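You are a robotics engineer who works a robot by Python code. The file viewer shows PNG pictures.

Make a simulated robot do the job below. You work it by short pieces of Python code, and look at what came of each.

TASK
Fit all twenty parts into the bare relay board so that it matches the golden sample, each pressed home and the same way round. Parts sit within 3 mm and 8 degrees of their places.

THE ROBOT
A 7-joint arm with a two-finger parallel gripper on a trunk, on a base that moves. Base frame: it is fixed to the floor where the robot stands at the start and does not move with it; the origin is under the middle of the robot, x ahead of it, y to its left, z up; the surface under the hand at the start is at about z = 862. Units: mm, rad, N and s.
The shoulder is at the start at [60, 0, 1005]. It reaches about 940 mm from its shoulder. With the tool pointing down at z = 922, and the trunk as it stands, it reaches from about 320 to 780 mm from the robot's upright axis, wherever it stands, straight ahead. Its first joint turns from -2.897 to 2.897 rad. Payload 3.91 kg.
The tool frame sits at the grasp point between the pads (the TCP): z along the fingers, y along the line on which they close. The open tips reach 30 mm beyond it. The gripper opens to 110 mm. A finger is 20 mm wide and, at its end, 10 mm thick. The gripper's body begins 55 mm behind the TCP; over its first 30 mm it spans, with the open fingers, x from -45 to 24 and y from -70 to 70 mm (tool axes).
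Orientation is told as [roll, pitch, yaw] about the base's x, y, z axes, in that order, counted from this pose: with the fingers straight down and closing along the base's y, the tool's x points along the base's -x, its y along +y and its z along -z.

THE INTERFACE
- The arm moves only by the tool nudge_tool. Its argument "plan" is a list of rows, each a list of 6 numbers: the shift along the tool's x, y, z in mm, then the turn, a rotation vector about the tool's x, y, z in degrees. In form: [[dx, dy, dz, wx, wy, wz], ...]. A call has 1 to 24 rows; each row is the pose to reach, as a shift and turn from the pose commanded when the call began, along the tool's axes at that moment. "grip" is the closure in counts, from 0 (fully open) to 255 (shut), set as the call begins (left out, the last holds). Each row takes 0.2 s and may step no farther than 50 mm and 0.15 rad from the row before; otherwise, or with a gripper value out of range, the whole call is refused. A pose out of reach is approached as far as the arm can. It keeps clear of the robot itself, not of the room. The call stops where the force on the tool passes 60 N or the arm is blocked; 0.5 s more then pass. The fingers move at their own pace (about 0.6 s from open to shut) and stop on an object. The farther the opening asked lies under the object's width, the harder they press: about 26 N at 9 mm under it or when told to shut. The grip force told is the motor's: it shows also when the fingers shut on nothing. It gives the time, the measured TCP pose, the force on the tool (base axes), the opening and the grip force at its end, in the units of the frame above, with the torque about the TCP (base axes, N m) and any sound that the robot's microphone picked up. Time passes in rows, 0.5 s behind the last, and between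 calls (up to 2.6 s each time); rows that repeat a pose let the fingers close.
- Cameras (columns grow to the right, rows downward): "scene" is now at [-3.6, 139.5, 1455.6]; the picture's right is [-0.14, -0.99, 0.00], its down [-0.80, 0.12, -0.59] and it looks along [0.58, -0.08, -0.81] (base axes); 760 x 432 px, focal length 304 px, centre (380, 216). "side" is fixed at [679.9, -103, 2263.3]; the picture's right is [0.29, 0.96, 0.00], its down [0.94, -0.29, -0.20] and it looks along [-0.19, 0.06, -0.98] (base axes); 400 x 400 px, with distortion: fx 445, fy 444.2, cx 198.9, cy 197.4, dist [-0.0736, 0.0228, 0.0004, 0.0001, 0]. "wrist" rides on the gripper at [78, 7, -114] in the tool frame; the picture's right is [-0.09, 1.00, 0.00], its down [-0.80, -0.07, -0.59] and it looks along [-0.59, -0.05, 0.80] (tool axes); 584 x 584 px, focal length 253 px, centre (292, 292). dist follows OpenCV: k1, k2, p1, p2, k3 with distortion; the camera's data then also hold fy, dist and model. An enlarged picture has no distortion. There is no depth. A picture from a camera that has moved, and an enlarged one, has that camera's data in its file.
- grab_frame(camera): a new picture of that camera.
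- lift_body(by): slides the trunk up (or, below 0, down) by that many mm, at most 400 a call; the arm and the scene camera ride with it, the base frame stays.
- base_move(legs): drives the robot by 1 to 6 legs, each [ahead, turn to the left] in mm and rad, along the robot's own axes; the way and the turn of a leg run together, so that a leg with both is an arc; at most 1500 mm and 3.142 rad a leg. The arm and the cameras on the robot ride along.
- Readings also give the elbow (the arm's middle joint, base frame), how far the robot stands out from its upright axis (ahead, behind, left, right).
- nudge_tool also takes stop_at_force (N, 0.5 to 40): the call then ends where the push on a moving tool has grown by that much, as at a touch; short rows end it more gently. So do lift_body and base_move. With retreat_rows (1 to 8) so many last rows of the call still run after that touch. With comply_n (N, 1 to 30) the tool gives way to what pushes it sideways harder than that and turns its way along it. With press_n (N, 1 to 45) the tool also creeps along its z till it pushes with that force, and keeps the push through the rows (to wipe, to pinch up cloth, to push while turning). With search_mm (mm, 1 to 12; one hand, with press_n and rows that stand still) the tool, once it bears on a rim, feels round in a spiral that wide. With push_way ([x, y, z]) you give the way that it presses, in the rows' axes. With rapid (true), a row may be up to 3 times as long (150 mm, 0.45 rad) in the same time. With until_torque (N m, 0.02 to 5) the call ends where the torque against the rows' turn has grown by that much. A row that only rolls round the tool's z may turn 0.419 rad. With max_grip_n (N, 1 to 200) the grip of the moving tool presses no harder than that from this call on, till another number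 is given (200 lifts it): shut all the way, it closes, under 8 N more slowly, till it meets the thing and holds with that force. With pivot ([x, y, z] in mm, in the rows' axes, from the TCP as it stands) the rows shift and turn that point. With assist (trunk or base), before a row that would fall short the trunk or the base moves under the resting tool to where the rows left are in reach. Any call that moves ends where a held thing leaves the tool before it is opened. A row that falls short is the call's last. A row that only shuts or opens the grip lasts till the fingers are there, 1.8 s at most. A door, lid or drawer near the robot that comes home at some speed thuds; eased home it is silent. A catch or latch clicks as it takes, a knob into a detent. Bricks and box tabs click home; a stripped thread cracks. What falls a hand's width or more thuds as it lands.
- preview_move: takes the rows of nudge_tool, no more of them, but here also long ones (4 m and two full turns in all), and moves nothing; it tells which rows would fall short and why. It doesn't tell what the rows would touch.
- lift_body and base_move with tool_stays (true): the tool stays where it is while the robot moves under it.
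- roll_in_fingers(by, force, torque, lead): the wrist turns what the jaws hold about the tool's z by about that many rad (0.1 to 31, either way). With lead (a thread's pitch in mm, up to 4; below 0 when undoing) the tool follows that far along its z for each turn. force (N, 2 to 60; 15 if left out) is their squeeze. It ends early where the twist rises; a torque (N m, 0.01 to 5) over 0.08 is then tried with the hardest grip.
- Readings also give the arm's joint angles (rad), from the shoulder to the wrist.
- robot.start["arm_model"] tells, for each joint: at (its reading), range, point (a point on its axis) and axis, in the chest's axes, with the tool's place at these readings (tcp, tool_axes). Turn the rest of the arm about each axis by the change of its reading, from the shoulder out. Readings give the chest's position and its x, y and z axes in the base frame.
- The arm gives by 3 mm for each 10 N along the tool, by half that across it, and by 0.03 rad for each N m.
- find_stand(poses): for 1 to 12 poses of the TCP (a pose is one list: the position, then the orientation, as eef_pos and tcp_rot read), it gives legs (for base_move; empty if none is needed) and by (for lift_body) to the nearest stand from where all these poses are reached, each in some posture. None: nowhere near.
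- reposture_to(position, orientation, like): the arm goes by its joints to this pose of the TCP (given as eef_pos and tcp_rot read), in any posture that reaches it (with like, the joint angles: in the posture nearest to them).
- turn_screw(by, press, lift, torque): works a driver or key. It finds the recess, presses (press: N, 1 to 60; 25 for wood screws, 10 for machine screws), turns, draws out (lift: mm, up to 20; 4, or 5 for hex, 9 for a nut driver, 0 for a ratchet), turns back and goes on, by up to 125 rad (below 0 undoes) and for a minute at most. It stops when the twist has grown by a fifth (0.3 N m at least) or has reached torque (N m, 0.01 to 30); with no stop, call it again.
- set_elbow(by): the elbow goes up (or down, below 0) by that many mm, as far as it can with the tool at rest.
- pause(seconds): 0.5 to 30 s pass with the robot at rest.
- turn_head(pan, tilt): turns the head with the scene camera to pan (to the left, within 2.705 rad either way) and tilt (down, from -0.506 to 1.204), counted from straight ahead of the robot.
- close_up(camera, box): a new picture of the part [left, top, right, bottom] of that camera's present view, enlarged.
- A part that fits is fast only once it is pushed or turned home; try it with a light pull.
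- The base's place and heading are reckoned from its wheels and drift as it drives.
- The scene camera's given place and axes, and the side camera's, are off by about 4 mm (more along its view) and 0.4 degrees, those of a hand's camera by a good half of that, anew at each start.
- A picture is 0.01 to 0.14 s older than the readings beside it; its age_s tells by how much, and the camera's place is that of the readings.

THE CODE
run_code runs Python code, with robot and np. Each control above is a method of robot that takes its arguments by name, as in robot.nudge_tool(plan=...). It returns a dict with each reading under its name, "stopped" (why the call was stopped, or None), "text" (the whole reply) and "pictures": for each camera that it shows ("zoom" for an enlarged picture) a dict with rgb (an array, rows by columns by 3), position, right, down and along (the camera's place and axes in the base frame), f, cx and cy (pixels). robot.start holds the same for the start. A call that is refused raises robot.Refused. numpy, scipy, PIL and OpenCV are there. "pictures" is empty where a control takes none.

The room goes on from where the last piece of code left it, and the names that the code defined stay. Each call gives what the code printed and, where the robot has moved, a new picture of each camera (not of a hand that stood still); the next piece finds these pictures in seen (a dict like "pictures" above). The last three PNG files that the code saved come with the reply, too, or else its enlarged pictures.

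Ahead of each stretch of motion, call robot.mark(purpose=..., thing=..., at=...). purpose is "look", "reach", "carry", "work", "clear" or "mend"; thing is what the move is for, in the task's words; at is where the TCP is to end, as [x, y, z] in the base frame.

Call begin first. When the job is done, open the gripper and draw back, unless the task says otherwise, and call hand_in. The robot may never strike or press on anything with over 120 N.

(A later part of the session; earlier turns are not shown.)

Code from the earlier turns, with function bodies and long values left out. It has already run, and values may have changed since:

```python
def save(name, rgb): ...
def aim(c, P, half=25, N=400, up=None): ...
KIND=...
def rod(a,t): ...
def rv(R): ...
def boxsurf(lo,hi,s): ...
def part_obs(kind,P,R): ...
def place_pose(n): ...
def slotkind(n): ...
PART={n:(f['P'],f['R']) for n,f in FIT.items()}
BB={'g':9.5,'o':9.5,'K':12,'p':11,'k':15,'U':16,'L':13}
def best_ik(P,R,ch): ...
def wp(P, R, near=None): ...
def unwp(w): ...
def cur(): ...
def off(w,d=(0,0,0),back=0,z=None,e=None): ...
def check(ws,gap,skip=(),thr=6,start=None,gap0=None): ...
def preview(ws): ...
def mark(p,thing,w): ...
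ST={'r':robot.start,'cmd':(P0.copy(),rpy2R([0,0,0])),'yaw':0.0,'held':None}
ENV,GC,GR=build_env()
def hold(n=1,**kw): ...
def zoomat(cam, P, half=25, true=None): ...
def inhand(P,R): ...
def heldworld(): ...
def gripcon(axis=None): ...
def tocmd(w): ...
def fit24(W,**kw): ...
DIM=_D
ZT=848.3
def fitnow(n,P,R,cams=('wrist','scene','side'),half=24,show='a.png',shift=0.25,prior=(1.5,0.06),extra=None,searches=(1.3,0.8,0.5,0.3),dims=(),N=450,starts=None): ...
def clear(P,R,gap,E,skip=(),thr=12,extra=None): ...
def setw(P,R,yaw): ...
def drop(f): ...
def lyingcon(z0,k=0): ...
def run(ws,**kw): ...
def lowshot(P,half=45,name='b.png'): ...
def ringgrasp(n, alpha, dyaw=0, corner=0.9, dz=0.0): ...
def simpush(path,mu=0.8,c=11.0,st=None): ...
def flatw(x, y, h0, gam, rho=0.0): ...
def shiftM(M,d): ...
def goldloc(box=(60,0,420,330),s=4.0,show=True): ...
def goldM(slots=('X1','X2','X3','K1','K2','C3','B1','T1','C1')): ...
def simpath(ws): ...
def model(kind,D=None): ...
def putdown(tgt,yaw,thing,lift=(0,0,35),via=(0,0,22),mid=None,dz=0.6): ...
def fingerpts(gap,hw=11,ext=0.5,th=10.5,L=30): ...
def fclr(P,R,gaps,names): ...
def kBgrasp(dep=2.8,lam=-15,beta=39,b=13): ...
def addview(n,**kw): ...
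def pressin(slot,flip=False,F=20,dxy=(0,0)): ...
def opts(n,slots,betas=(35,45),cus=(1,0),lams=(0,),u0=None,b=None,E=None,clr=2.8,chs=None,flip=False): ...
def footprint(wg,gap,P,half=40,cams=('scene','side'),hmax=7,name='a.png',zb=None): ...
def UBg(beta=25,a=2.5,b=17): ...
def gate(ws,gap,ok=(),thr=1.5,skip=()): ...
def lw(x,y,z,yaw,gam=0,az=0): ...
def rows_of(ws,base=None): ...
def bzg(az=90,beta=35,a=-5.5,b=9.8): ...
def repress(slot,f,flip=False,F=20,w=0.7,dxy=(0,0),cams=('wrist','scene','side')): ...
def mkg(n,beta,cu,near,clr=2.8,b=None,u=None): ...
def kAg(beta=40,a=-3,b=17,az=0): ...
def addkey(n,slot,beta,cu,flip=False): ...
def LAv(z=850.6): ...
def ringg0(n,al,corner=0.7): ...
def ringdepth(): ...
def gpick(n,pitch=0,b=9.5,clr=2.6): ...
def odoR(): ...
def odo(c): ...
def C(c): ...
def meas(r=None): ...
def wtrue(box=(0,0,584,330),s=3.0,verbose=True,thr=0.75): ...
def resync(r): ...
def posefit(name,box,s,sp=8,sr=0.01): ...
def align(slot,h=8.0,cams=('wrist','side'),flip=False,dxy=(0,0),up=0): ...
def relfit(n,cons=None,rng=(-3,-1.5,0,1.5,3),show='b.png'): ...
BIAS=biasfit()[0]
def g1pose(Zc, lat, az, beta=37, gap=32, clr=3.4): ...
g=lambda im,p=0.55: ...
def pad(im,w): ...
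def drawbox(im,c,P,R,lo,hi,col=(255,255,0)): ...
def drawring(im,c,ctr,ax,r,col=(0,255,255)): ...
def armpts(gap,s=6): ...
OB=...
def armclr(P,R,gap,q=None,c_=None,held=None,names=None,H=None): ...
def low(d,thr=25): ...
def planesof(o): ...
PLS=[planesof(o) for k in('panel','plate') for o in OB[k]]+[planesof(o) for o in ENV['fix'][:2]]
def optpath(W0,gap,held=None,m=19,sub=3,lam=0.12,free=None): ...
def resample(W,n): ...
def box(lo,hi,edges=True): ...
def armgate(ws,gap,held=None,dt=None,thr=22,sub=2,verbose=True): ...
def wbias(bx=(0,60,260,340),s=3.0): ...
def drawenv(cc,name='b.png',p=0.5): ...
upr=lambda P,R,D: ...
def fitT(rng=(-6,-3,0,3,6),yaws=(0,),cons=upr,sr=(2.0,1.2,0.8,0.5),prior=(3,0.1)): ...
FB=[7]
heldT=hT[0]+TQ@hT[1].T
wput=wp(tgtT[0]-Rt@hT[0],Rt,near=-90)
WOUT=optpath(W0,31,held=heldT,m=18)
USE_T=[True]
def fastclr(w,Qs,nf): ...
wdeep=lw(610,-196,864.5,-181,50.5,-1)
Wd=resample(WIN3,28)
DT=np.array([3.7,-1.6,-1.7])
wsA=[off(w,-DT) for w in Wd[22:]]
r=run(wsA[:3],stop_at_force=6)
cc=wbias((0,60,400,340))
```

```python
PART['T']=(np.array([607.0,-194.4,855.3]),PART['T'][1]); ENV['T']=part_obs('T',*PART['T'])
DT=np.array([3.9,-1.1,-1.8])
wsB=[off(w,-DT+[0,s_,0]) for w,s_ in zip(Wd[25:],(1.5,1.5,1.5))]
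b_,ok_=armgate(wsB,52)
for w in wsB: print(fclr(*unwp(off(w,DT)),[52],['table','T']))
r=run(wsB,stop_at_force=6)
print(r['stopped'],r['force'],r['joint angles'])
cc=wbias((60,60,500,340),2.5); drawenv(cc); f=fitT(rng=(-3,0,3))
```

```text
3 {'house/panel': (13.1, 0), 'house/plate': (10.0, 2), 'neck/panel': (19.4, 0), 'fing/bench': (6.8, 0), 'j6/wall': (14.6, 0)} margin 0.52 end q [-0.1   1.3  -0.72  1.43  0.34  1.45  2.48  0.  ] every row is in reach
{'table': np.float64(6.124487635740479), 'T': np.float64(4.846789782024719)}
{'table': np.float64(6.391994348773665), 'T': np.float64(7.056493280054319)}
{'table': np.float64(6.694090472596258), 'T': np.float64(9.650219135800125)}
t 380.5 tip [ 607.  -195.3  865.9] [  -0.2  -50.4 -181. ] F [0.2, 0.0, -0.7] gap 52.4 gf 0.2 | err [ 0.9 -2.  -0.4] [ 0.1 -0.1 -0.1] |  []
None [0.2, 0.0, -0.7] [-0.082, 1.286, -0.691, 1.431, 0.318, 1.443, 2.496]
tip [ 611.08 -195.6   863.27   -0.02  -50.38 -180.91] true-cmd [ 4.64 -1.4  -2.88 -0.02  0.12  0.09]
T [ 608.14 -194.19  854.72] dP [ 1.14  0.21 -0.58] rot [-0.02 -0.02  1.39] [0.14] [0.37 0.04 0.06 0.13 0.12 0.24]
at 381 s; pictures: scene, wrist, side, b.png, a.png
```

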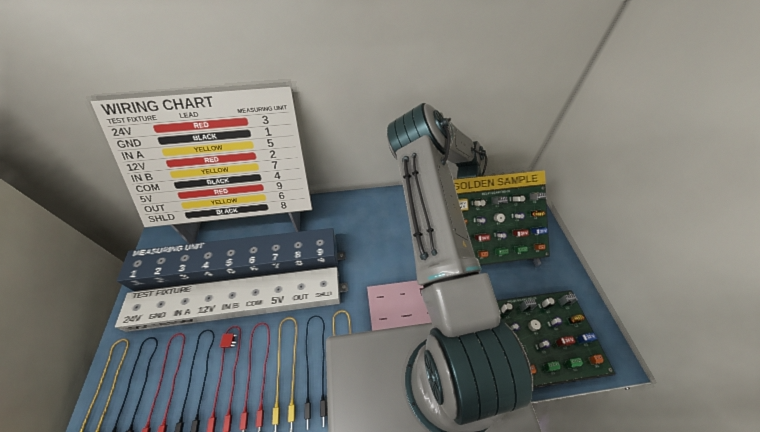

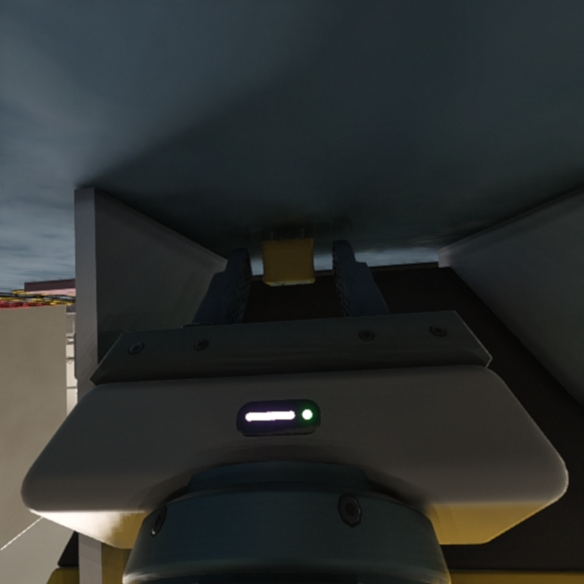

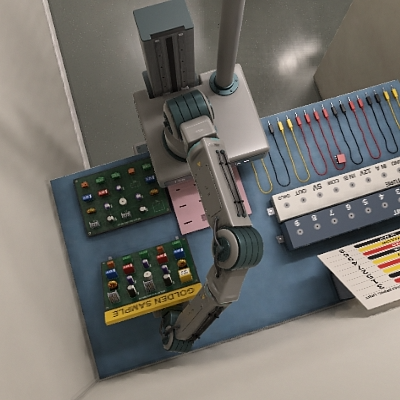

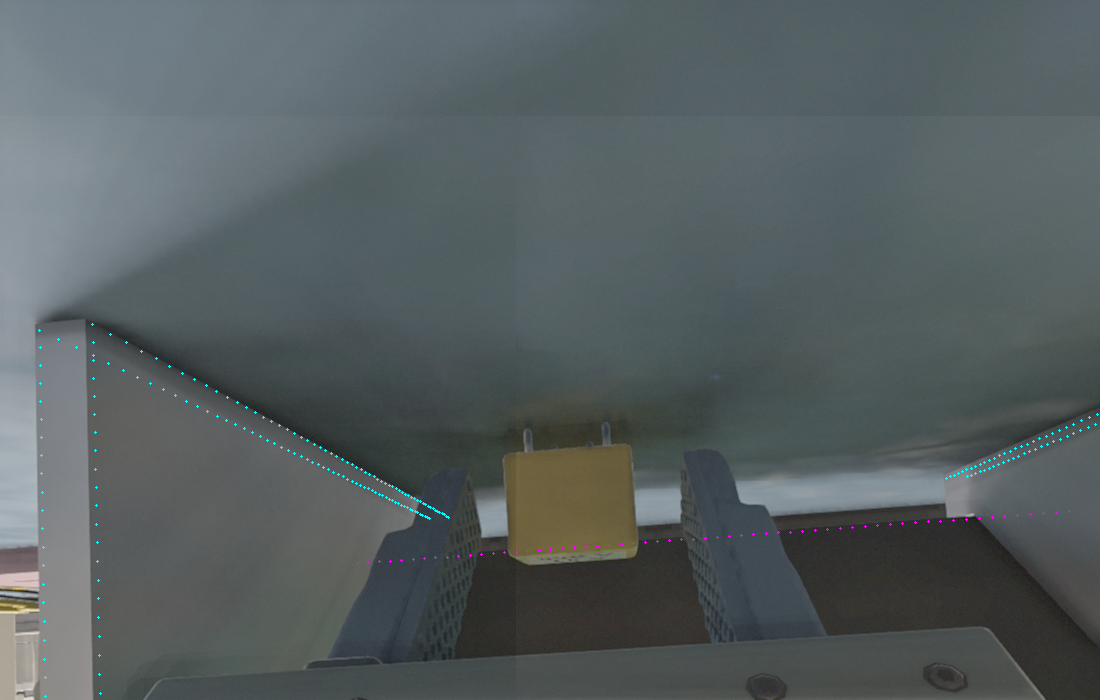

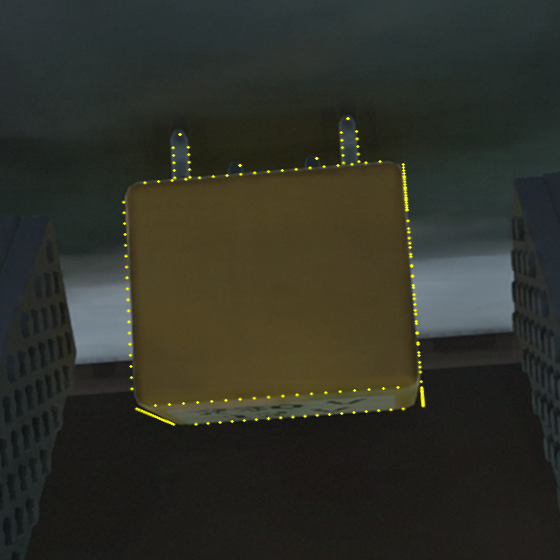

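```python
PART['T']=(f['P'],f['R'])
r=hold(1,grip=255)
cc=wbias((60,60,500,340),2.5); f=fitT(rng=(-1.5,0,1.5),cons=None,prior=(1.5,0.05))
print(r['finger_gap'],r['force'])
```

```text
t 381.5 tip [ 606.9 -195.2  865.9] [   0.1  -50.5 -181. ] F [0.2, -0.2, 0.3] gap 31.3 gf 25.6 | err [ 0.5 -0.9 -0.2] [-0.1  0.   0.1] |  ['mean force: [0.34, 0.34, 0.47]']
tip [ 611.07 -195.29  863.24    0.03  -50.41 -180.95] true-cmd [ 4.63 -1.09 -2.91  0.03  0.09  0.05]
T [ 608.76 -195.42  854.83] dP [ 0.62 -1.22  0.11] rot [-0.07 -0.11  3.04] [0.07] [0.42 0.13 0.07 0.19 0.17 0.62]
31.3 [0.2, -0.2, 0.3]
at 382 s; pictures: scene, wrist, side, a.png
```

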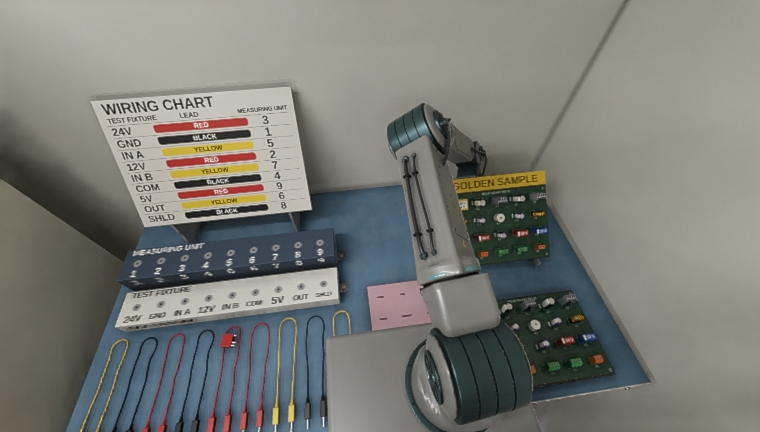

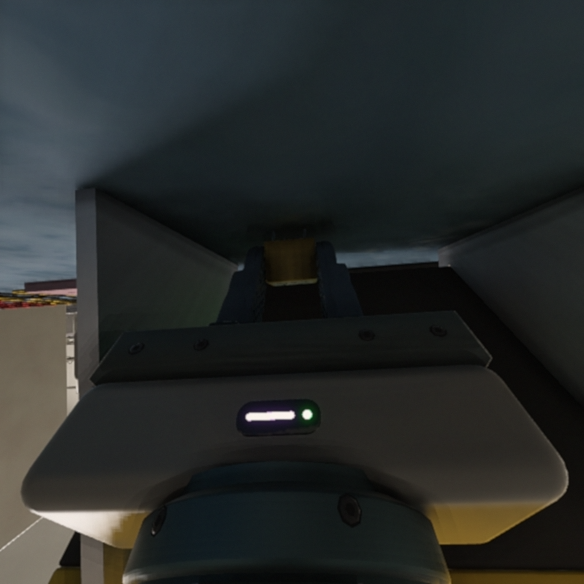

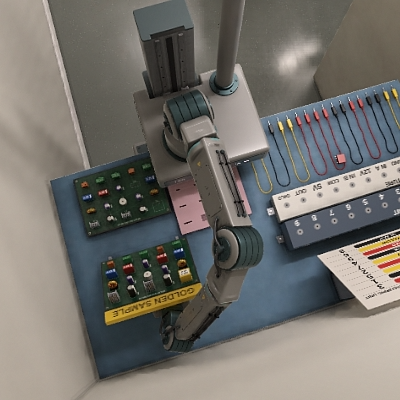

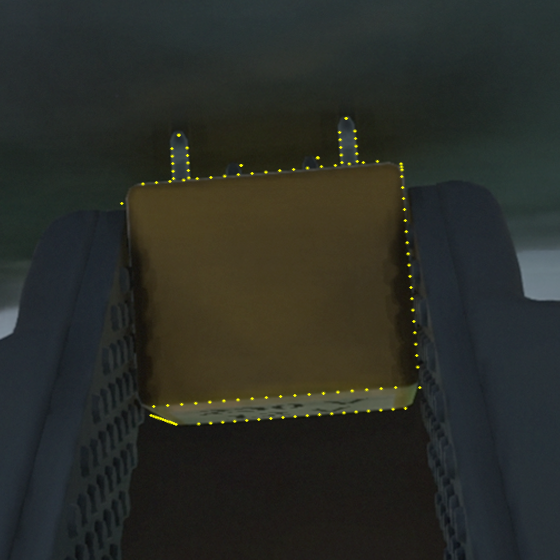

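```python
RT=rod((0,0,1),np.radians(-0.95)); PART['T']=(np.array([608.6,-195.3,854.9]),RT)
ST['held']=('T',*inhand(*PART['T'])); ENV.pop('T',None); print(ST['held'])
print(np.round(WOUT,1)); print(wput, heldT.shape, heldT.min(0),heldT.max(0))
print(PLS); print(USE_T,FB); print({k:len(v) for k,v in OB.items()})
for k,v in OB.items(): print(k,v)
```

```text
('T', array([ 4.85,  0.04, 37.22]), array([[ 0.64, -0.  , -0.77],
       [ 0.  , -1.  ,  0.  ],
       [-0.77, -0.  , -0.64]]))
[[ 622.  -196.   873.    -0.   -51.5 -182. ]
 [ 622.4 -240.9  873.9   14.7  -50.2 -178.7]
 [ 645.4 -262.7  877.9   21.4  -50.5 -169.4]
 [ 673.3 -268.3  879.9   20.2  -49.4 -157. ]
 [ 698.3 -262.8  880.8   15.1  -48.3 -143. ]
 [ 718.2 -249.4  881.1    9.2  -46.7 -129.7]
 [ 732.7 -230.5  880.9    4.1  -44.9 -118.5]
 [ 742.7 -207.3  880.6    0.1  -43.6 -109.8]
 [ 747.4 -180.8  880.3   -2.7  -43.3 -103.6]
 [ 745.7 -151.9  880.1   -4.1  -43.9  -99.4]
 [ 737.4 -121.2  879.7   -4.2  -45.2  -96.8]
 [ 723.4  -89.3  879.    -3.4  -47.   -95.3]
 [ 703.1  -57.3  878.1   -1.8  -49.2  -94.6]
 [ 680.2  -25.   877.     0.   -51.5  -94.3]]
[680.22 -22.01 867.     0.   -51.5  -94.3 ] (176, 3) [-21.47 -16.52  12.7 ] [17.99 16.53 50.69]
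[array([[    0.77,     0.  ,     0.64, -1191.92],
       [   -0.77,    -0.  ,    -0.64,   958.92],
       [   -0.  ,     1.  ,    -0.  ,    97.49],
       [    0.  ,    -1.  ,     0.  ,  -375.49],
       [   -0.64,     0.  ,     0.77,  -344.23],
       [    0.64,    -0.  ,    -0.77,   328.03]]), array([[   0.  ,   -1.  ,    0.  , -130.4 ],
       [  -1.  ,   -0.  ,   -0.  ,  502.8 ],
       [   0.  ,    0.  ,   -1.  ,  848.3 ],
       [  -0.61,   -0.  ,    0.8 , -386.04],
       [   1.  ,    0.  ,    0.  , -688.  ],
       [   0.  ,    1.  ,    0.  ,  122.  ]]), array([[   0.  ,   -1.  ,    0.  , -350.1 ],
       [  -1.  ,   -0.  ,   -0.  ,  502.8 ],
       [   0.  ,    0.  ,   -1.  ,  848.3 ],
       [  -0.61,   -0.  ,    0.8 , -386.04],
       [   1.  ,    0.  ,    0.  , -688.  ],
       [   0.  ,    1.  ,    0.  ,  341.7 ]]), array([[   1. ,    0. ,    0. , -558. ],
       [  -1. ,   -0. ,   -0. ,  471. ],
       [   0. ,    1. ,    0. , -720. ],
       [  -0. ,   -1. ,   -0. ,  199.3],
       [   0. ,    0. ,    1. , -886. ],
       [  -0. ,   -0. ,   -1. ,  848. ]]), array([[   1. ,    0. ,    0. , -652. ],
       [  -1. ,   -0. ,   -0. ,  562. ],
       [   0. ,    1. ,    0. , -720. ],
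       [  -0. ,   -1. ,   -0. ,  199.3],
       [   0. ,    0. ,    1. , -931.5],
       [  -0. ,   -0. ,   -1. ,  848. ]])]
[True] [7]
{'panel': 1, 'plate': 2, 'wall': 1, 'bench': 1}
panel [(array([ 607.36, -236.01,  949.14]), array([[ 0.77, -0.  , -0.64],
       [ 0.  ,  1.  ,  0.  ],
       [ 0.64, -0.  ,  0.77]]), array([116.5, 139. ,   8.1]))]
plate [array([[   0.  ,   -1.  ,    0.  , -130.4 ],
       [  -1.  ,   -0.  ,   -0.  ,  502.8 ],
       [   0.  ,    0.  ,   -1.  ,  848.3 ],
       [  -0.61,   -0.  ,    0.8 , -386.04],
       [   1.  ,    0.  ,    0.  , -688.  ],
       [   0.  ,    1.  ,    0.  ,  122.  ]]), array([[   0.  ,   -1.  ,    0.  , -350.1 ],
       [  -1.  ,   -0.  ,   -0.  ,  502.8 ],
       [   0.  ,    0.  ,   -1.  ,  848.3 ],
       [  -0.61,   -0.  ,    0.8 , -386.04],
       [   1.  ,    0.  ,    0.  , -688.  ],
       [   0.  ,    1.  ,    0.  ,  341.7 ]])]
wall [array([[ -1.,   0.,   0., 852.]])]
bench [array([[   0. ,    0. ,    1. , -848.3]])]
at 382 s; pictures: none, as the robot has not moved
```

```python
import time
n_,Ph_,Rh_=ST['held']
hp=np.vstack([boxsurf(np.array([-13.5,-16,0]),np.array([13.5,16,25.5]),6),[[8,10,-7],[8,-10,-7],[-8,5,-7],[-8,-5,-7]]])
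heldT=Ph_+hp@Rh_.T
Tput=(np.array([680,-25,855.3]),rod((0,0,1),np.radians(87)))
wput=setw(*Tput,-94); print(wput)
wnow=wp(*ST['T'],near=-181); print(wnow)
USE_T[0]=False; FB[0]=10
W0=np.array(WOUT,float); W0[0]=off(wnow,[5,-4,5]); W0[-1]=off(wput,[0,0,12])
W0=resample(W0,16)
t0=time.time(); WO2=optpath(W0,31,held=heldT,m=17); print(time.time()-t0)
print(np.round(WO2,1))
for w in resample(WO2,30):
    P_,R_=unwp(w); print(np.round(w,1), low(armclr(P_,R_,31,held=heldT),20),'j6',np.round(P_-205*R_[:,2]))
```

```text
[680.08 -22.53 863.64   0.03 -50.41 -93.  ]
[ 611.07 -195.29  863.24    0.03  -50.41 -180.95]
12.917779445648193
[[ 616.1 -199.3  868.2    0.   -50.4 -181. ]
 [ 615.4 -237.3  869.5   15.   -50.2 -179. ]
 [ 629.6 -256.7  873.2   22.6  -51.4 -173.8]
 [ 648.8 -265.2  874.7   23.5  -50.1 -167.1]
 [ 669.5 -267.5  875.4   21.4  -47.8 -158.5]
 [ 689.7 -265.1  876.    17.8  -45.8 -148.5]
 [ 708.4 -258.2  876.8   13.8  -44.3 -137.9]
 [ 725.1 -246.6  877.9    9.8  -43.1 -127.2]
 [ 738.8 -228.7  878.9    6.3  -42.6 -117.5]
 [ 748.  -203.   879.7    3.3  -43.1 -109.6]
 [ 748.5 -171.1  880.1    0.2  -44.6 -104.4]
 [ 742.7 -139.6  880.2   -1.9  -46.1 -100.7]
 [ 731.7 -109.7  879.8   -2.8  -47.2  -98. ]
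 [ 716.6  -80.4  878.8   -2.6  -48.3  -96. ]
 [ 698.9  -51.4  877.3   -1.5  -49.4  -94.4]
 [ 680.1  -22.5  875.6    0.   -50.4  -93. ]]
[ 616.1 -199.3  868.2    0.   -50.4 -181. ] {'house/panel': 15.0, 'house/plate': 14.7, 'fing/bench': 11.1, 'held/bench': 4.6} j6 [ 797. -202. 1018.]
[ 615.9 -212.1  868.7    5.1  -50.3 -180.3] {'house/panel': 14.5, 'house/plate': 15.8, 'fing/bench': 10.1, 'held/bench': 4.5} j6 [ 796. -192. 1018.]
[ 615.6 -224.9  869.1   10.1  -50.2 -179.6] {'house/panel': 13.8, 'house/plate': 16.9, 'fing/bench': 9.1, 'held/bench': 4.4} j6 [ 793. -182. 1017.]
[ 615.7 -237.6  869.5   15.1  -50.2 -178.9] {'house/panel': 13.0, 'house/plate': 18.4, 'fing/bench': 8.1, 'held/bench': 4.4} j6 [ 789. -173. 1015.]
[ 623.3 -248.   871.5   19.2  -50.9 -176.1] {'house/panel': 15.8, 'house/plate': 17.1, 'fing/bench': 9.0, 'held/bench': 6.0} j6 [ 790. -159. 1012.]
[ 631.7 -257.6  873.4   22.7  -51.3 -173. ] {'house/panel': 18.0, 'house/plate': 16.8, 'fing/bench': 9.9, 'held/bench': 7.5} j6 [ 789. -147. 1009.]
[ 644.4 -263.3  874.4   23.3  -50.4 -168.6] {'house/panel': 19.9, 'house/plate': 17.2, 'fing/bench': 10.7, 'held/bench': 8.5} j6 [ 789. -139. 1012.]
[ 656.8 -266.1  875.    22.7  -49.2 -163.8] {'house/plate': 16.8, 'fing/bench': 11.5, 'held/bench': 9.2} j6 [ 789. -133. 1017.]
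[ 668.9 -267.4  875.3   21.5  -47.9 -158.8] {'house/plate': 17.9, 'fing/bench': 12.2, 'held/bench': 9.8} j6 [ 789. -129. 1022.]
[ 679.7 -266.3  875.7   19.6  -46.8 -153.5] {'house/plate': 17.0, 'fing/bench': 13.1, 'held/bench': 10.3} j6 [ 789. -124. 1027.]
[ 690.4 -264.8  876.    17.7  -45.8 -148.1] {'house/plate': 18.0, 'fing/bench': 14.0, 'held/bench': 11.0} j6 [ 789. -120. 1032.]
[ 700.  -261.3  876.5   15.6  -45.  -142.6] {'house/plate': 17.5, 'cam/wall': 19.5, 'fing/bench': 15.1, 'held/bench': 11.4} j6 [ 789. -114. 1037.]
[ 709.5 -257.4  876.9   13.5  -44.2 -137.1] {'house/plate': 17.4, 'cam/wall': 18.9, 'fing/bench': 16.3, 'held/bench': 11.8} j6 [ 789. -109. 1041.]
[ 718.1 -251.4  877.4   11.4  -43.6 -131.7] {'house/plate': 17.4, 'cam/wall': 19.7, 'fing/bench': 17.5, 'held/bench': 12.2} j6 [ 789. -102. 1044.]
[ 726.5 -244.8  878.     9.4  -43.1 -126.3] {'house/plate': 17.6, 'fing/bench': 18.7, 'held/bench': 12.7} j6 [ 789.  -94. 1047.]
[ 733.7 -235.4  878.5    7.6  -42.8 -121.2] {'house/plate': 17.0, 'fing/bench': 19.8, 'held/bench': 13.2} j6 [ 789.  -84. 1049.]
[ 740.2 -224.8  879.     5.8  -42.7 -116.3] {'house/plate': 17.4, 'held/bench': 13.8} j6 [ 789.  -72. 1051.]
[ 744.9 -211.4  879.4    4.3  -42.9 -112.2] {'house/plate': 16.8, 'held/bench': 14.3} j6 [ 789.  -57. 1051.]
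[ 748.1 -197.   879.8    2.7  -43.4 -108.6] {'house/plate': 16.9, 'held/bench': 14.8} j6 [ 789.  -41. 1050.]
[ 748.3 -180.8  880.     1.1  -44.2 -105.9] {'house/plate': 17.4, 'held/bench': 15.2} j6 [ 789.  -22. 1049.]
[ 747.3 -164.4  880.2   -0.2  -45.  -103.6] {'house/plate': 16.4, 'held/bench': 15.6} j6 [ 787.   -3. 1046.]
[ 744.2 -147.7  880.2   -1.4  -45.7 -101.6] {'held/bench': 15.7} j6 [ 783.   16. 1044.]
[ 739.5 -131.1  880.1   -2.2  -46.4  -99.9] {'held/bench': 15.6} j6 [ 778.   35. 1042.]
[ 733.5 -114.6  879.8   -2.7  -47.1  -98.4] {'fing/plate': 18.8, 'held/bench': 15.5} j6 [ 769.   54. 1040.]
[726.  -98.6 879.4  -2.7 -47.7 -97.2] {'fing/plate': 18.7, 'held/plate': 19.4, 'held/bench': 15.1} j6 [ 759.   72. 1038.]
[717.8 -82.8 878.9  -2.6 -48.2 -96.2] {'held/bench': 14.7} j6 [ 747.   90. 1035.]
[708.7 -67.5 878.1  -2.1 -48.8 -95.3] {'held/bench': 14.1} j6 [ 734.  108. 1033.]
[699.5 -52.3 877.4  -1.5 -49.3 -94.5] {'fing/bench': 20.0, 'held/bench': 13.5} j6 [ 720.  125. 1030.]
[689.8 -37.4 876.5  -0.7 -49.9 -93.7] {'fing/bench': 19.3, 'held/bench': 12.7} j6 [ 705.  142. 1028.]
[680.1 -22.5 875.6   0.  -50.4 -93. ] {'fing/bench': 18.5, 'held/bench': 12.0} j6 [ 689.  158. 1025.]
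at 382 s; pictures: none, as the robot has not moved
```

```python
WO3=WO2.copy(); WO3[0]=off(wnow,[2.5,-6,5.5]); WO3[0][3]=2.0; WO3[1][2]+=1.0; WO3[1][0]+=2
DT=np.array([4.3,-1.1,-2.5])
WOd=resample(WO3,24)
wsO=[off(w,-DT) for w in WOd]
b_,ok_=armgate(wsO,31,held=heldT,thr=25)
print(check(wsO,31,skip=('gold',)))
OB2=dict(stand=ENV['stand'],fix=ENV['fix'])
Q_=simpath(np.array(wsO))
for w,q_ in list(zip(WOd,Q_))[-8:]:
    print(np.round(w,1),low(armclr(*unwp(w),31,q_[:7],np.array(ST['r']['chest position']),heldT,names=OB2),70),np.round(q_,2))
```

```text
24 {'house/panel': (13.0, 0), 'house/plate': (12.1, 0), 'neck/panel': (23.5, 0), 'fing/bench': (8.8, 0), 'held/bench': (2.4, 0), 'j6/wall': (13.5, 0), 'fore/wall': (23.3, 0), 'fore/plate': (24.9, 4), 'cam/wall': (19.1, 9), 'house/wall': (23.2, 14), 'fing/plate': (15.7, 19), 'held/plate': (19.2, 20)} margin 0.5 end q [-0.96  1.2  -0.8   1.87 -0.04  0.69  2.07  0.  ] every row is in reach
{'wrist/wall': (-5.8, 1), 'held/table': (4.3, 0)}
[ 746.4 -159.9  880.2   -0.5  -45.2 -103. ] {'house/stand': 17.6, 'neck/stand': 48.1, 'fing/stand': 30.8, 'held/stand': 40.2, 'fore/fix': 63.7} [-0.51  1.18 -0.74  1.63 -0.1   0.74  1.96  0.  ]
[ 742.5 -139.1  880.2   -1.9  -46.1 -100.6] {'house/stand': 34.5, 'neck/stand': 57.2, 'fing/stand': 27.0, 'held/stand': 35.4, 'fore/fix': 44.9} [-0.56  1.18 -0.74  1.65 -0.11  0.76  1.97  0.  ]
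[ 734.9 -118.5  879.9   -2.5  -46.9  -98.8] {'house/stand': 41.8, 'fing/stand': 20.2, 'held/stand': 28.1, 'fore/fix': 33.6} [-0.61  1.18 -0.74  1.68 -0.11  0.76  1.99  0.  ]
[725.9 -98.4 879.4  -2.7 -47.7 -97.2] {'house/stand': 58.9, 'fing/stand': 18.9, 'held/stand': 19.4, 'fore/fix': 29.1} [-0.67  1.18 -0.74  1.71 -0.11  0.75  2.01  0.  ]
[715.6 -78.8 878.7  -2.5 -48.4 -95.9] {'fing/stand': 37.7, 'held/stand': 26.7, 'fore/fix': 25.7} [-0.73  1.18 -0.75  1.75 -0.11  0.74  2.04  0.  ]
[704.1 -59.8 877.8  -1.8 -49.1 -94.9] {'fing/stand': 51.8, 'held/stand': 44.1, 'fore/fix': 23.7} [-0.8   1.18 -0.75  1.8  -0.12  0.73  2.07  0.  ]
[692.2 -41.1 876.7  -0.9 -49.7 -93.9] {'held/stand': 63.5, 'j6/fix': 60.5, 'fore/fix': 22.6} [-0.87  1.18 -0.76  1.84 -0.11  0.71  2.1   0.  ]
[680.1 -22.5 875.6   0.  -50.4 -93. ] {'cam/fix': 48.5, 'neck/fix': 70.0, 'j6/fix': 40.0, 'fore/fix': 22.0} [-0.93  1.18 -0.76  1.87 -0.11  0.7   2.13  0.  ]
at 382 s; pictures: scene, wrist, side
```

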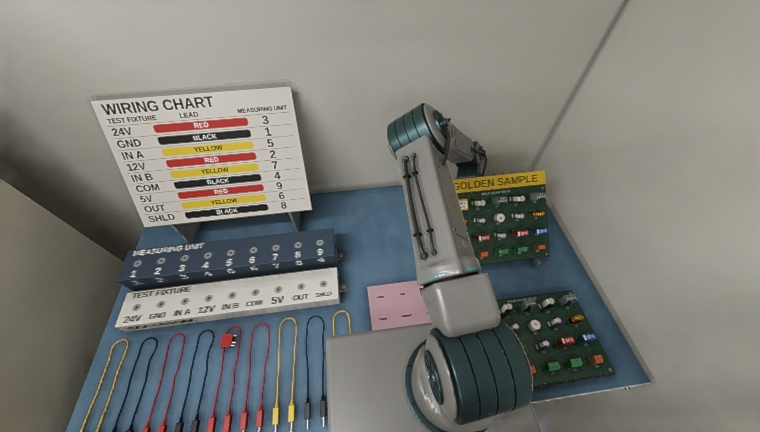

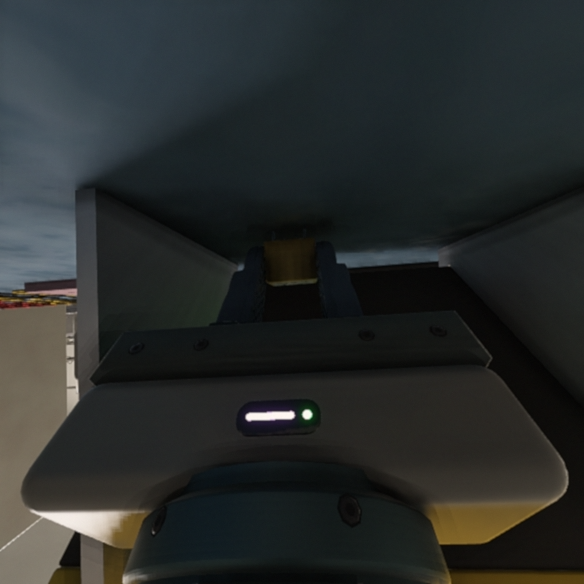

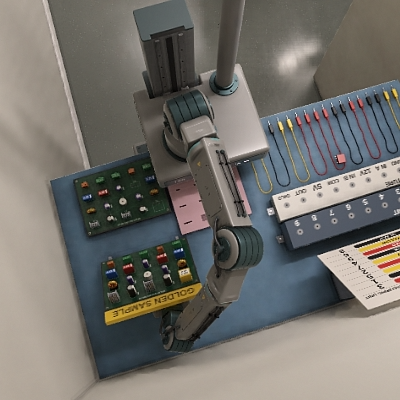

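```python
print(ENV['fix'])
d0=cur()-tocmd(wnow); d0[3:]=0; print(d0)
wsO=[tocmd(w)+d0*max(0,1-i/12) for i,w in enumerate(WOd)]
print(np.round(np.array(wsO)[:4],1), preview(wsO)[:60])
mark('carry','transformer',wput)
r=run(wsO[:19],stop_at_force=7)
print(r['stopped'],r['force'],r['joint angles'])
cc=wbias((0,60,500,400),2.0); drawenv(cc)
```

```text
[(array([514.5 , 459.65, 867.  ]), array([[1., 0., 0.],
       [0., 1., 0.],
       [0., 0., 1.]]), array([ 43.5 , 260.35,  19.  ])), (array([607.  , 459.65, 889.75]), array([[1., 0., 0.],
       [0., 1., 0.],
       [0., 0., 1.]]), array([ 45.  , 260.35,  41.75])), (array([ 769. ,  482.5, 1124. ]), array([[1., 0., 0.],
       [0., 1., 0.],
       [0., 0., 1.]]), array([ 84. , 237.5, 276. ]))]
[0.51 1.11 0.09 0.   0.   0.  ]
[[ 608.9 -200.3  871.6    2.   -50.4 -181. ]
 [ 610.7 -217.1  872.4    8.   -50.3 -180. ]
 [ 612.4 -233.9  873.2   14.   -50.2 -179.1]
 [ 619.7 -248.2  875.    19.3  -50.9 -176. ]] every row is in reach
t 393.2 tip [ 732.5 -122.5  880.5] [ -2.7 -46.9 -99. ] F [0.1, 0.3, -0.8] gap 31.3 gf 26.4 | err [ 0.9 -1.4 -2. ] [ 0.1  0.1 -0.3] |  []
None [0.1, 0.3, -0.8] [-0.578, 1.159, -0.695, 1.682, -0.182, 0.756, 2.042]
tip [ 733.93 -120.4   878.42   -2.49  -46.88  -99.08] true-cmd [ 1.82  1.26 -3.31  0.05  0.02 -0.31]
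at 393 s; pictures: scene, wrist, side, b.png
```

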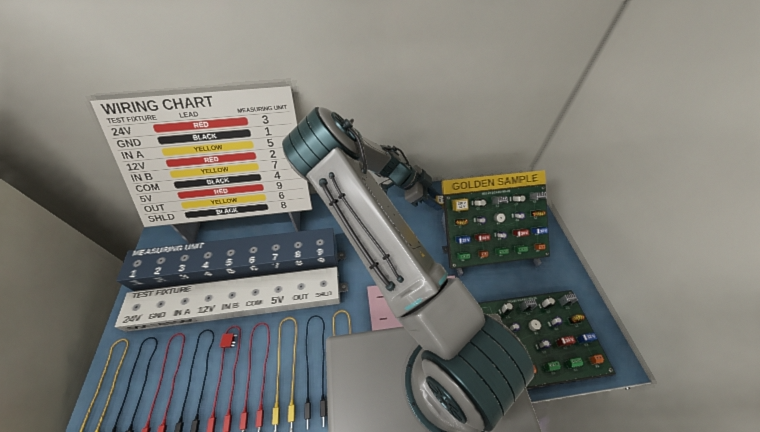

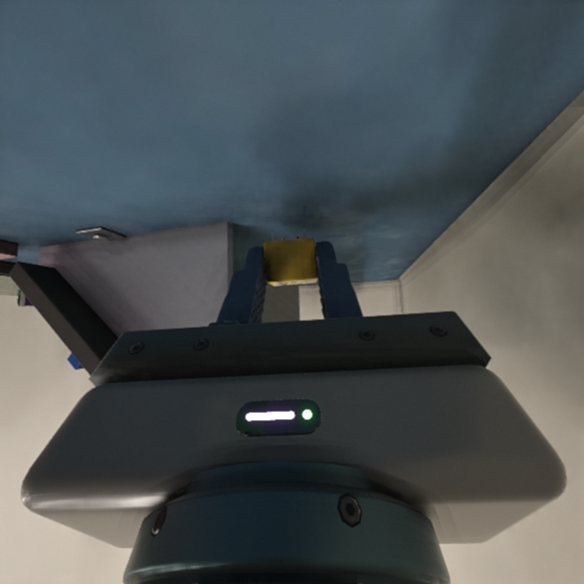

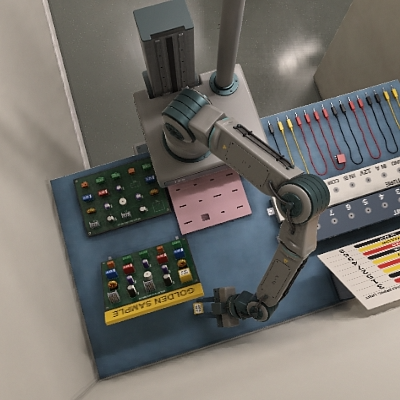

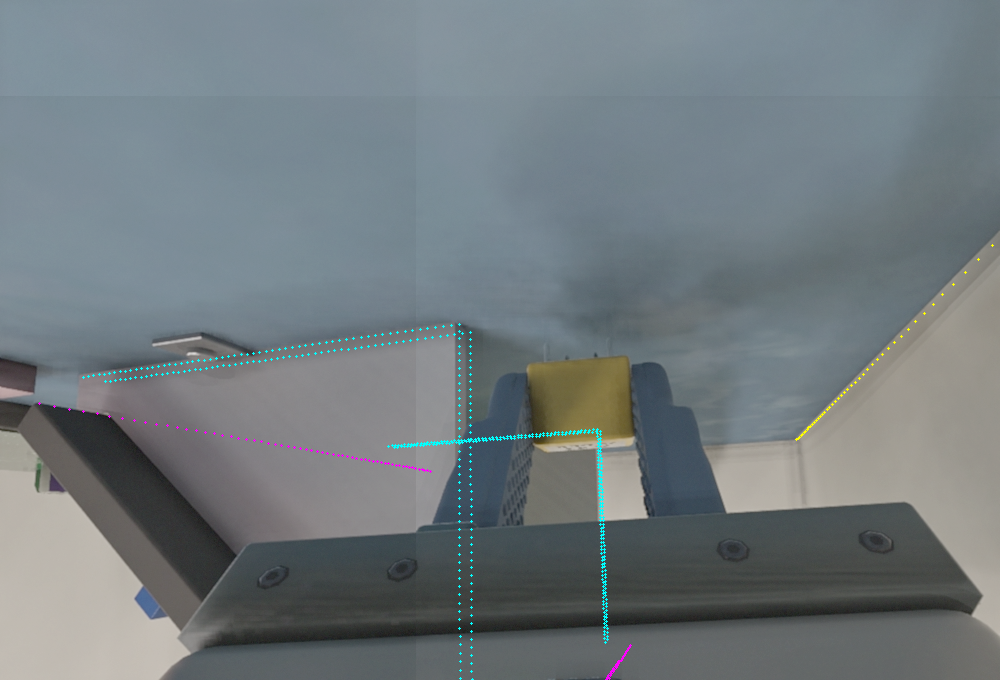

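```python
f=fitnow('T',*heldworld(),cams=('wrist',),half=28,N=380,extra=gripcon(),prior=(1.0,0.04)); old=ST['held']; print(old[1], inhand(f['P'],f['R'])[0], np.degrees(rv(inhand(f['P'],f['R'])[1].T@old[2])))
W_=[tocmd(w) for w in WOd[19:-1]]+[tocmd(off(wput,[0,0,9])),tocmd(off(wput,[0,0,3.5]))]
ws,rp=fit24(W_); print(np.round(ws,1)); b_,ok_=armgate(ws,31,held=heldT,dt=np.array([2.3,2,-3]))
```

```text
T P [ 733.49 -120.46  870.43] dP [0.13 1.82 0.48] dR [ 1.62 -0.01  0.28] med [0.04] [72] sd [0.1  0.28 0.07 0.18 0.13 0.37] sh [] {}
[ 4.85  0.04 37.22] [ 5.75 -0.18 35.57] [-0.32  1.58 -0.3 ]
[[ 727.9 -112.4  881.9   -2.6  -47.2  -98.1]
 [ 718.4  -92.6  881.8   -2.6  -48.   -96.7]
 [ 701.7  -63.5  880.6   -1.8  -49.   -95. ]
 [ 687.4  -40.9  878.8   -0.8  -49.8  -93.8]
 [ 678.5  -27.1  875.7   -0.1  -50.3  -93.1]
 [ 677.2  -25.1  870.     0.   -50.4  -93. ]]
6 {'fing/plate': (15.5, 0), 'fing/bench': (9.8, 5), 'held/bench': (3.3, 5), 'held/plate': (17.2, 1)} margin 0.7 end q [-0.9   1.18 -0.73  1.87 -0.16  0.69  2.18  0.  ] every row is in reach
at 393 s; pictures: scene, wrist, side, a.png
```

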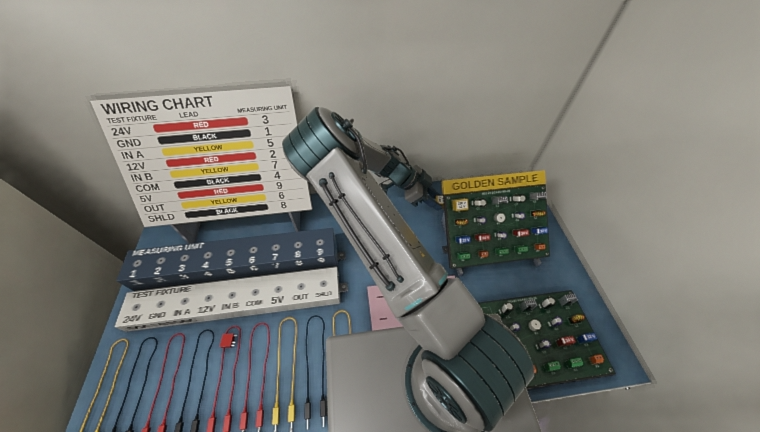

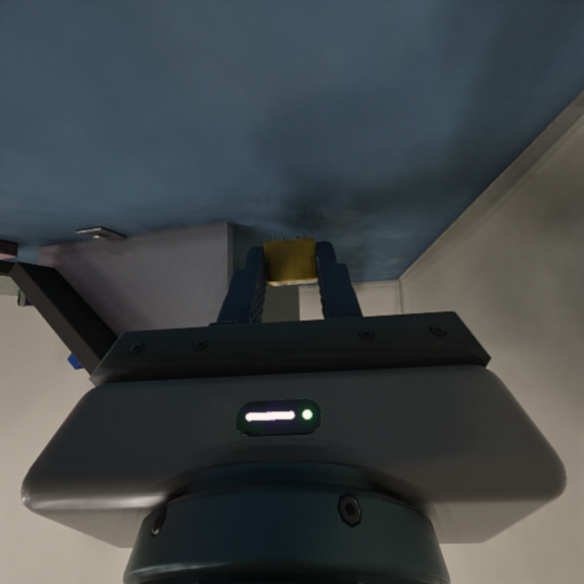

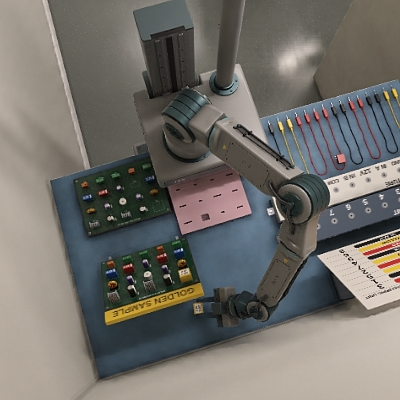

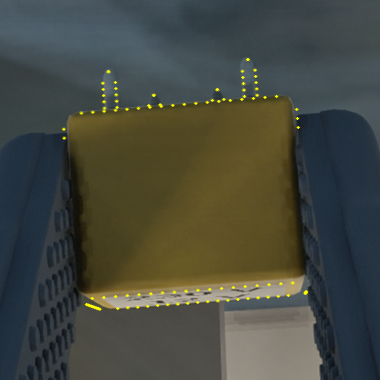

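```python
r=run(ws,rapid=rp)
cc=wbias((100,100,480,330),2.5)
c0=cur(); h_=heldworld()[0][2]-7-ZT; print('pins above bench',h_)
r=run([off(c0,[0,0,-z_]) for z_ in np.arange(1.2,h_+2.6,1.2)],stop_at_force=1.5)
print(r['stopped'],r['force'])
cc=wbias((100,100,480,330),2.5)
f=fitnow('T',*heldworld(),cams=('wrist','side','scene'),half=28,N=380,extra=gripcon(),prior=(1.0,0.04))
```

```text
t 394.9 tip [678.  -23.3 869.5] [  0.  -50.4 -93.3] F [0.6, -0.5, -0.8] gap 31.3 gf 25.9 | err [ 0.9  1.8 -0.5] [-0.   0.  -0.3] |  []
tip [679.91 -23.13 868.12  -0.02 -50.44 -93.02] true-cmd [ 2.34  1.26 -1.64 -0.06 -0.03 -0.02]
pins above bench 4.480017848822854
t 396.4 tip [676.9 -22.5 865.3] [ -0.1 -50.6 -92.9] F [-0.3, 0.2, 0.0] gap 31.3 gf 25.7 | err [-0.7  1.9  1.4] [-0.2  0.1 -0. ] | stopped in row 5: the force on the tool changed by as much as was asked; the commanded pose now lies on the row's line, as far along as the tool got []
stopped in row 5: the force on the tool changed by as much as was asked; the commanded pose now lies on the row's line, as far along as the tool got [-0.3, 0.2, 0.0]
tip [680.47 -22.26 863.68   0.12 -50.61 -93.02] true-cmd [ 2.9   2.13 -1.56  0.09 -0.2  -0.02]
T P [679.99 -25.26 855.49] dP [-0.41 -0.5   0.14] dR [1.61 0.18 0.07] med [0.09, 0.1, 0.14] [66, 66, 69] sd [0.07 0.17 0.04 0.17 0.13 0.2 ] sh [-0.06 -0.06 -0.05  0.32] {}
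at 396 s; pictures: scene, wrist, side, a.png
```

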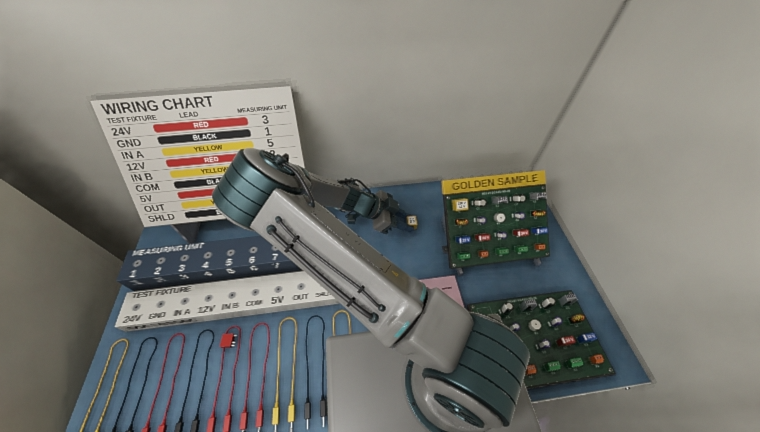

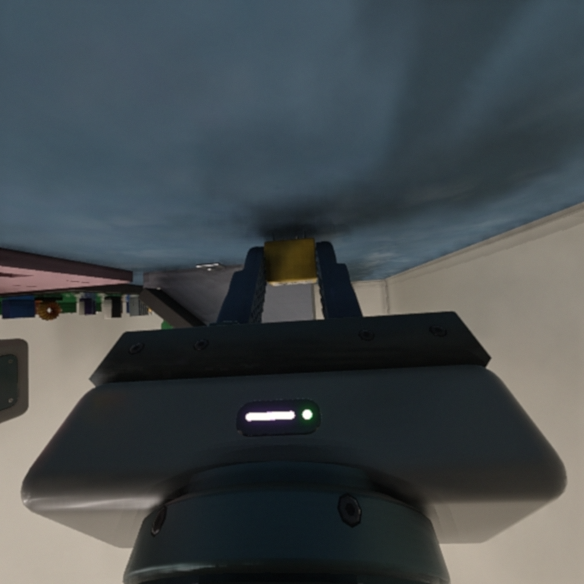

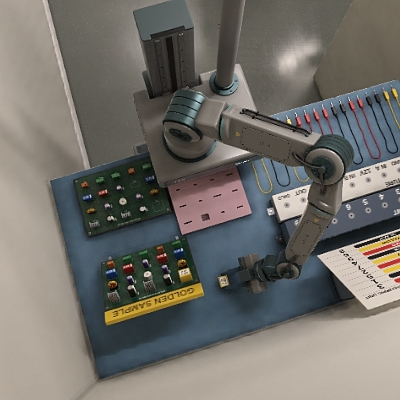

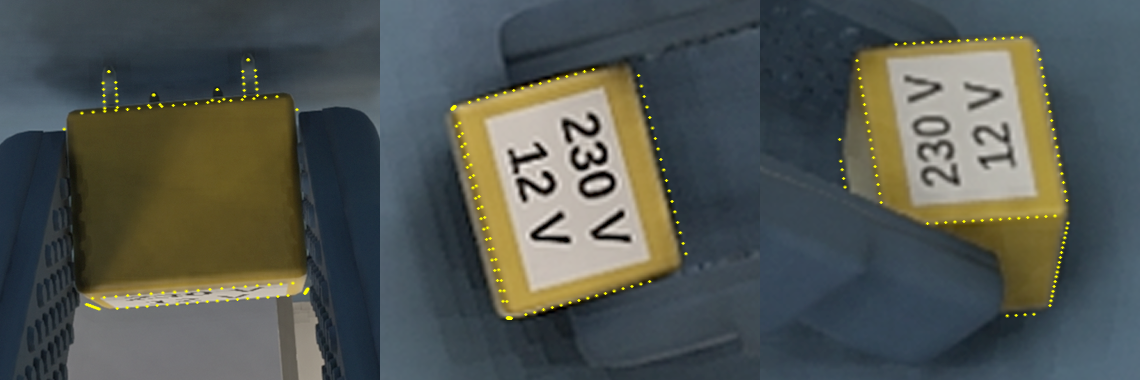

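```python
fT=f
print(PART['rB'], DIM[KIND['rB']], KIND['rB'], slotkind('K2'), place_pose('K2'))
```

```text
(array([413.45, 456.21, 854.27]), array([[-0.01,  0.99,  0.11],
       [ 0.02, -0.11,  0.99],
       [ 1.  ,  0.01, -0.02]])) {'w': 28.8, 'd': 12.5, 'h': 24.6} K K (array([ 302. , -206. ,  864.5]), array([[1., 0., 0.],
       [0., 1., 0.],
       [0., 0., 1.]]))
at 396 s; pictures: none, as the robot has not moved
```

```python
f=fitnow('rB',*PART['rB'],cams=('scene','side'),half=26,N=420,prior=(2,0.03))
z=zoomat('side',PART['rB'][0]+[0,60,0],140); c=aim(z,PART['rB'][0]+[0,60,0],130,700); save('b.png',c['rgb'])
G,wg,w_=mkg('rB',48,0,-97,clr=3.4); print(wg,w_); print(clear(*unwp(wg),w_+12,ENV,thr=30))
print(best_ik(*unwp(wg),np.array(ST['r']['chest position'])))
```

```text
rB P [413.7  457.37 854.39] dP [0.25 1.16 0.13] dR [ 0.92  0.28 -0.17] med [0.09, 0.23] [156, 10] sd [0.2  0.37 0.66 0.19 0.4  0.37] sh [ 0.05 -0.13] {}
[414.71 468.2  857.91   0.94 -42.93 -96.84] 28.8
{'body/fix': 19.1, 'cam/fix': 15.2, 'fing/table': 0.8, 'fing/fix': 17.8, 'fing/rB': 6.0}
(np.float64(0.31353272588054937), array([-1.57,  1.37, -0.64,  1.04,  0.41,  1.61,  2.69]))
at 396 s; pictures: a.png, b.png
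```

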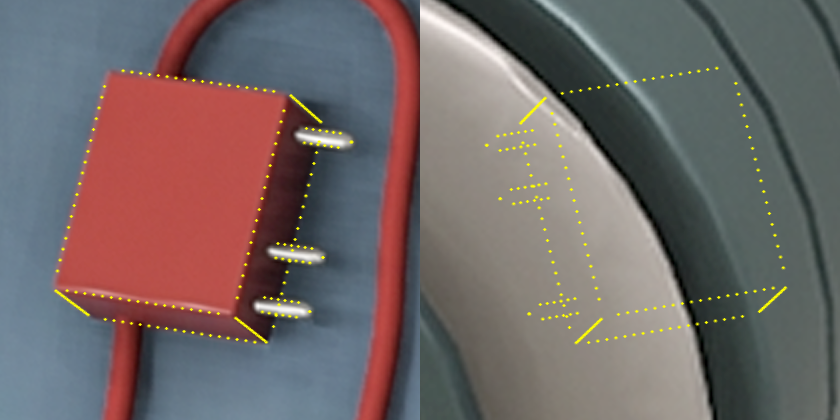

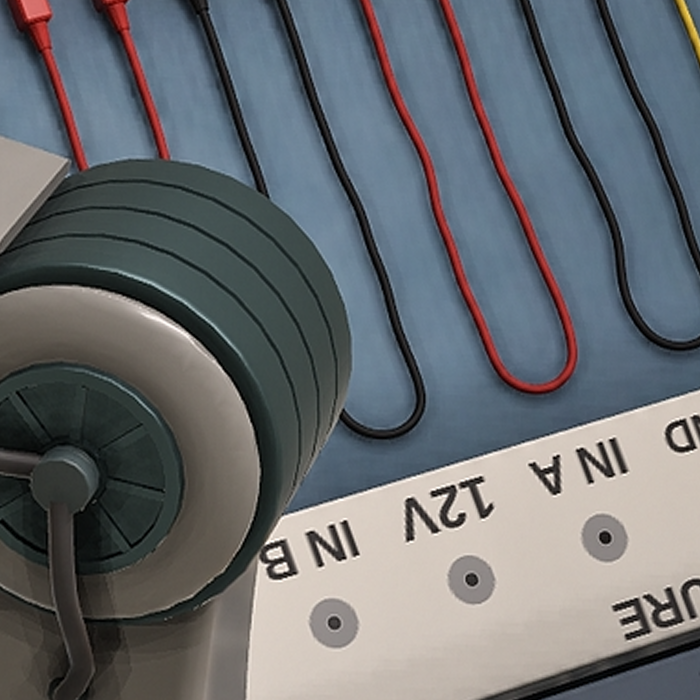

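```python
drop(fT); PART['T']=(np.array([fT['P'][0],fT['P'][1],855.3]),rod((0,0,1),np.arctan2(fT['R'][1,0],fT['R'][0,0]))); ENV['T']=part_obs('T',*PART['T'])
print(PART['T'],BB)
G,wg,w_=mkg('rB',48,0,-97,clr=4.0,b=11); print(wg)
c0=cur()
W_=[off(c0,[0,8,14]),off(c0,[-20,25,55]),np.array([570,110,965,0,-46,-90.]),np.array([470,330,955,0,-44,-93.]),tocmd(off(wg,[4,-8,55])),tocmd(off(wg,[0,0,22]))]
ws,rp=fit24(W_); print(rp); ok_=gate(ws,43); print(ok_)
Q_=simpath(np.array(ws)); print(np.round(Q_[::3],2))
for w,q_ in list(zip(ws,Q_))[::2]:
    print(np.round(w,1),low(armclr(*unwp(w),43,q_[:7],np.array(ST['r']['chest position']),None,names=OB2),60))
```

```text
(array([679.99, -25.26, 855.3 ]), array([[ 0.05, -1.  ,  0.  ],
       [ 1.  ,  0.05,  0.  ],
       [ 0.  ,  0.  ,  1.  ]])) {'g': 9.5, 'o': 9.5, 'K': 12, 'p': 11, 'k': 15, 'U': 16, 'L': 13}
[414.59 467.22 858.53   0.94 -42.93 -96.84]
False
17 {'fing/T': (2.4, 0), 'wrist/fix': (-3.8, 2)} (0.32, 15, 7) every row is in reach
False
[[-0.91  1.16 -0.72  1.86 -0.18  0.71  2.19  0.  ]
 [-1.13  0.95 -0.75  2.02 -0.17  0.81  2.23  0.  ]
 [-1.37  0.85 -0.72  2.02 -0.08  0.98  2.33  0.  ]
 [-1.5   0.91 -0.64  1.8   0.06  1.22  2.46  0.  ]
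 [-1.55  1.06 -0.58  1.46  0.2   1.45  2.6   0.  ]
 [-1.55  1.26 -0.55  1.12  0.31  1.6   2.72  0.  ]]
[677.2 -18.1 876.5   0.  -50.4 -93. ] {'cam/fix': 43.3, 'j6/fix': 36.0, 'fore/fix': 23.1}
[644.6  17.  925.8   0.  -49.7 -92.5] {'cam/fix': 15.3, 'neck/fix': 48.4, 'j6/fix': 24.1, 'fore/fix': 24.0}
[593.9  80.9 952.4   0.  -47.2 -90.9] {'cam/fix': 47.6, 'neck/fix': 54.3, 'j6/fix': 41.4}
[550.2 154.  962.8   0.  -45.6 -90.6] {'fing/fix': 43.3}
[514.3 232.5 959.4   0.  -44.9 -91.7] {'fing/fix': 25.1}
[478.8 310.9 954.4   0.  -44.2 -92.8] {'fing/fix': 53.0}
[444.9 388.3 937.    0.4 -43.5 -94.8] {'fing/fix': 43.2}
[416.2 454.9 910.6   0.9 -43.  -96.7] {'fing/fix': 27.9}
[411.6 464.6 883.    0.9 -42.9 -96.8] {'house/fix': 44.2, 'cam/fix': 43.6, 'fing/fix': 21.8}
at 396 s; pictures: scene, wrist, side
```

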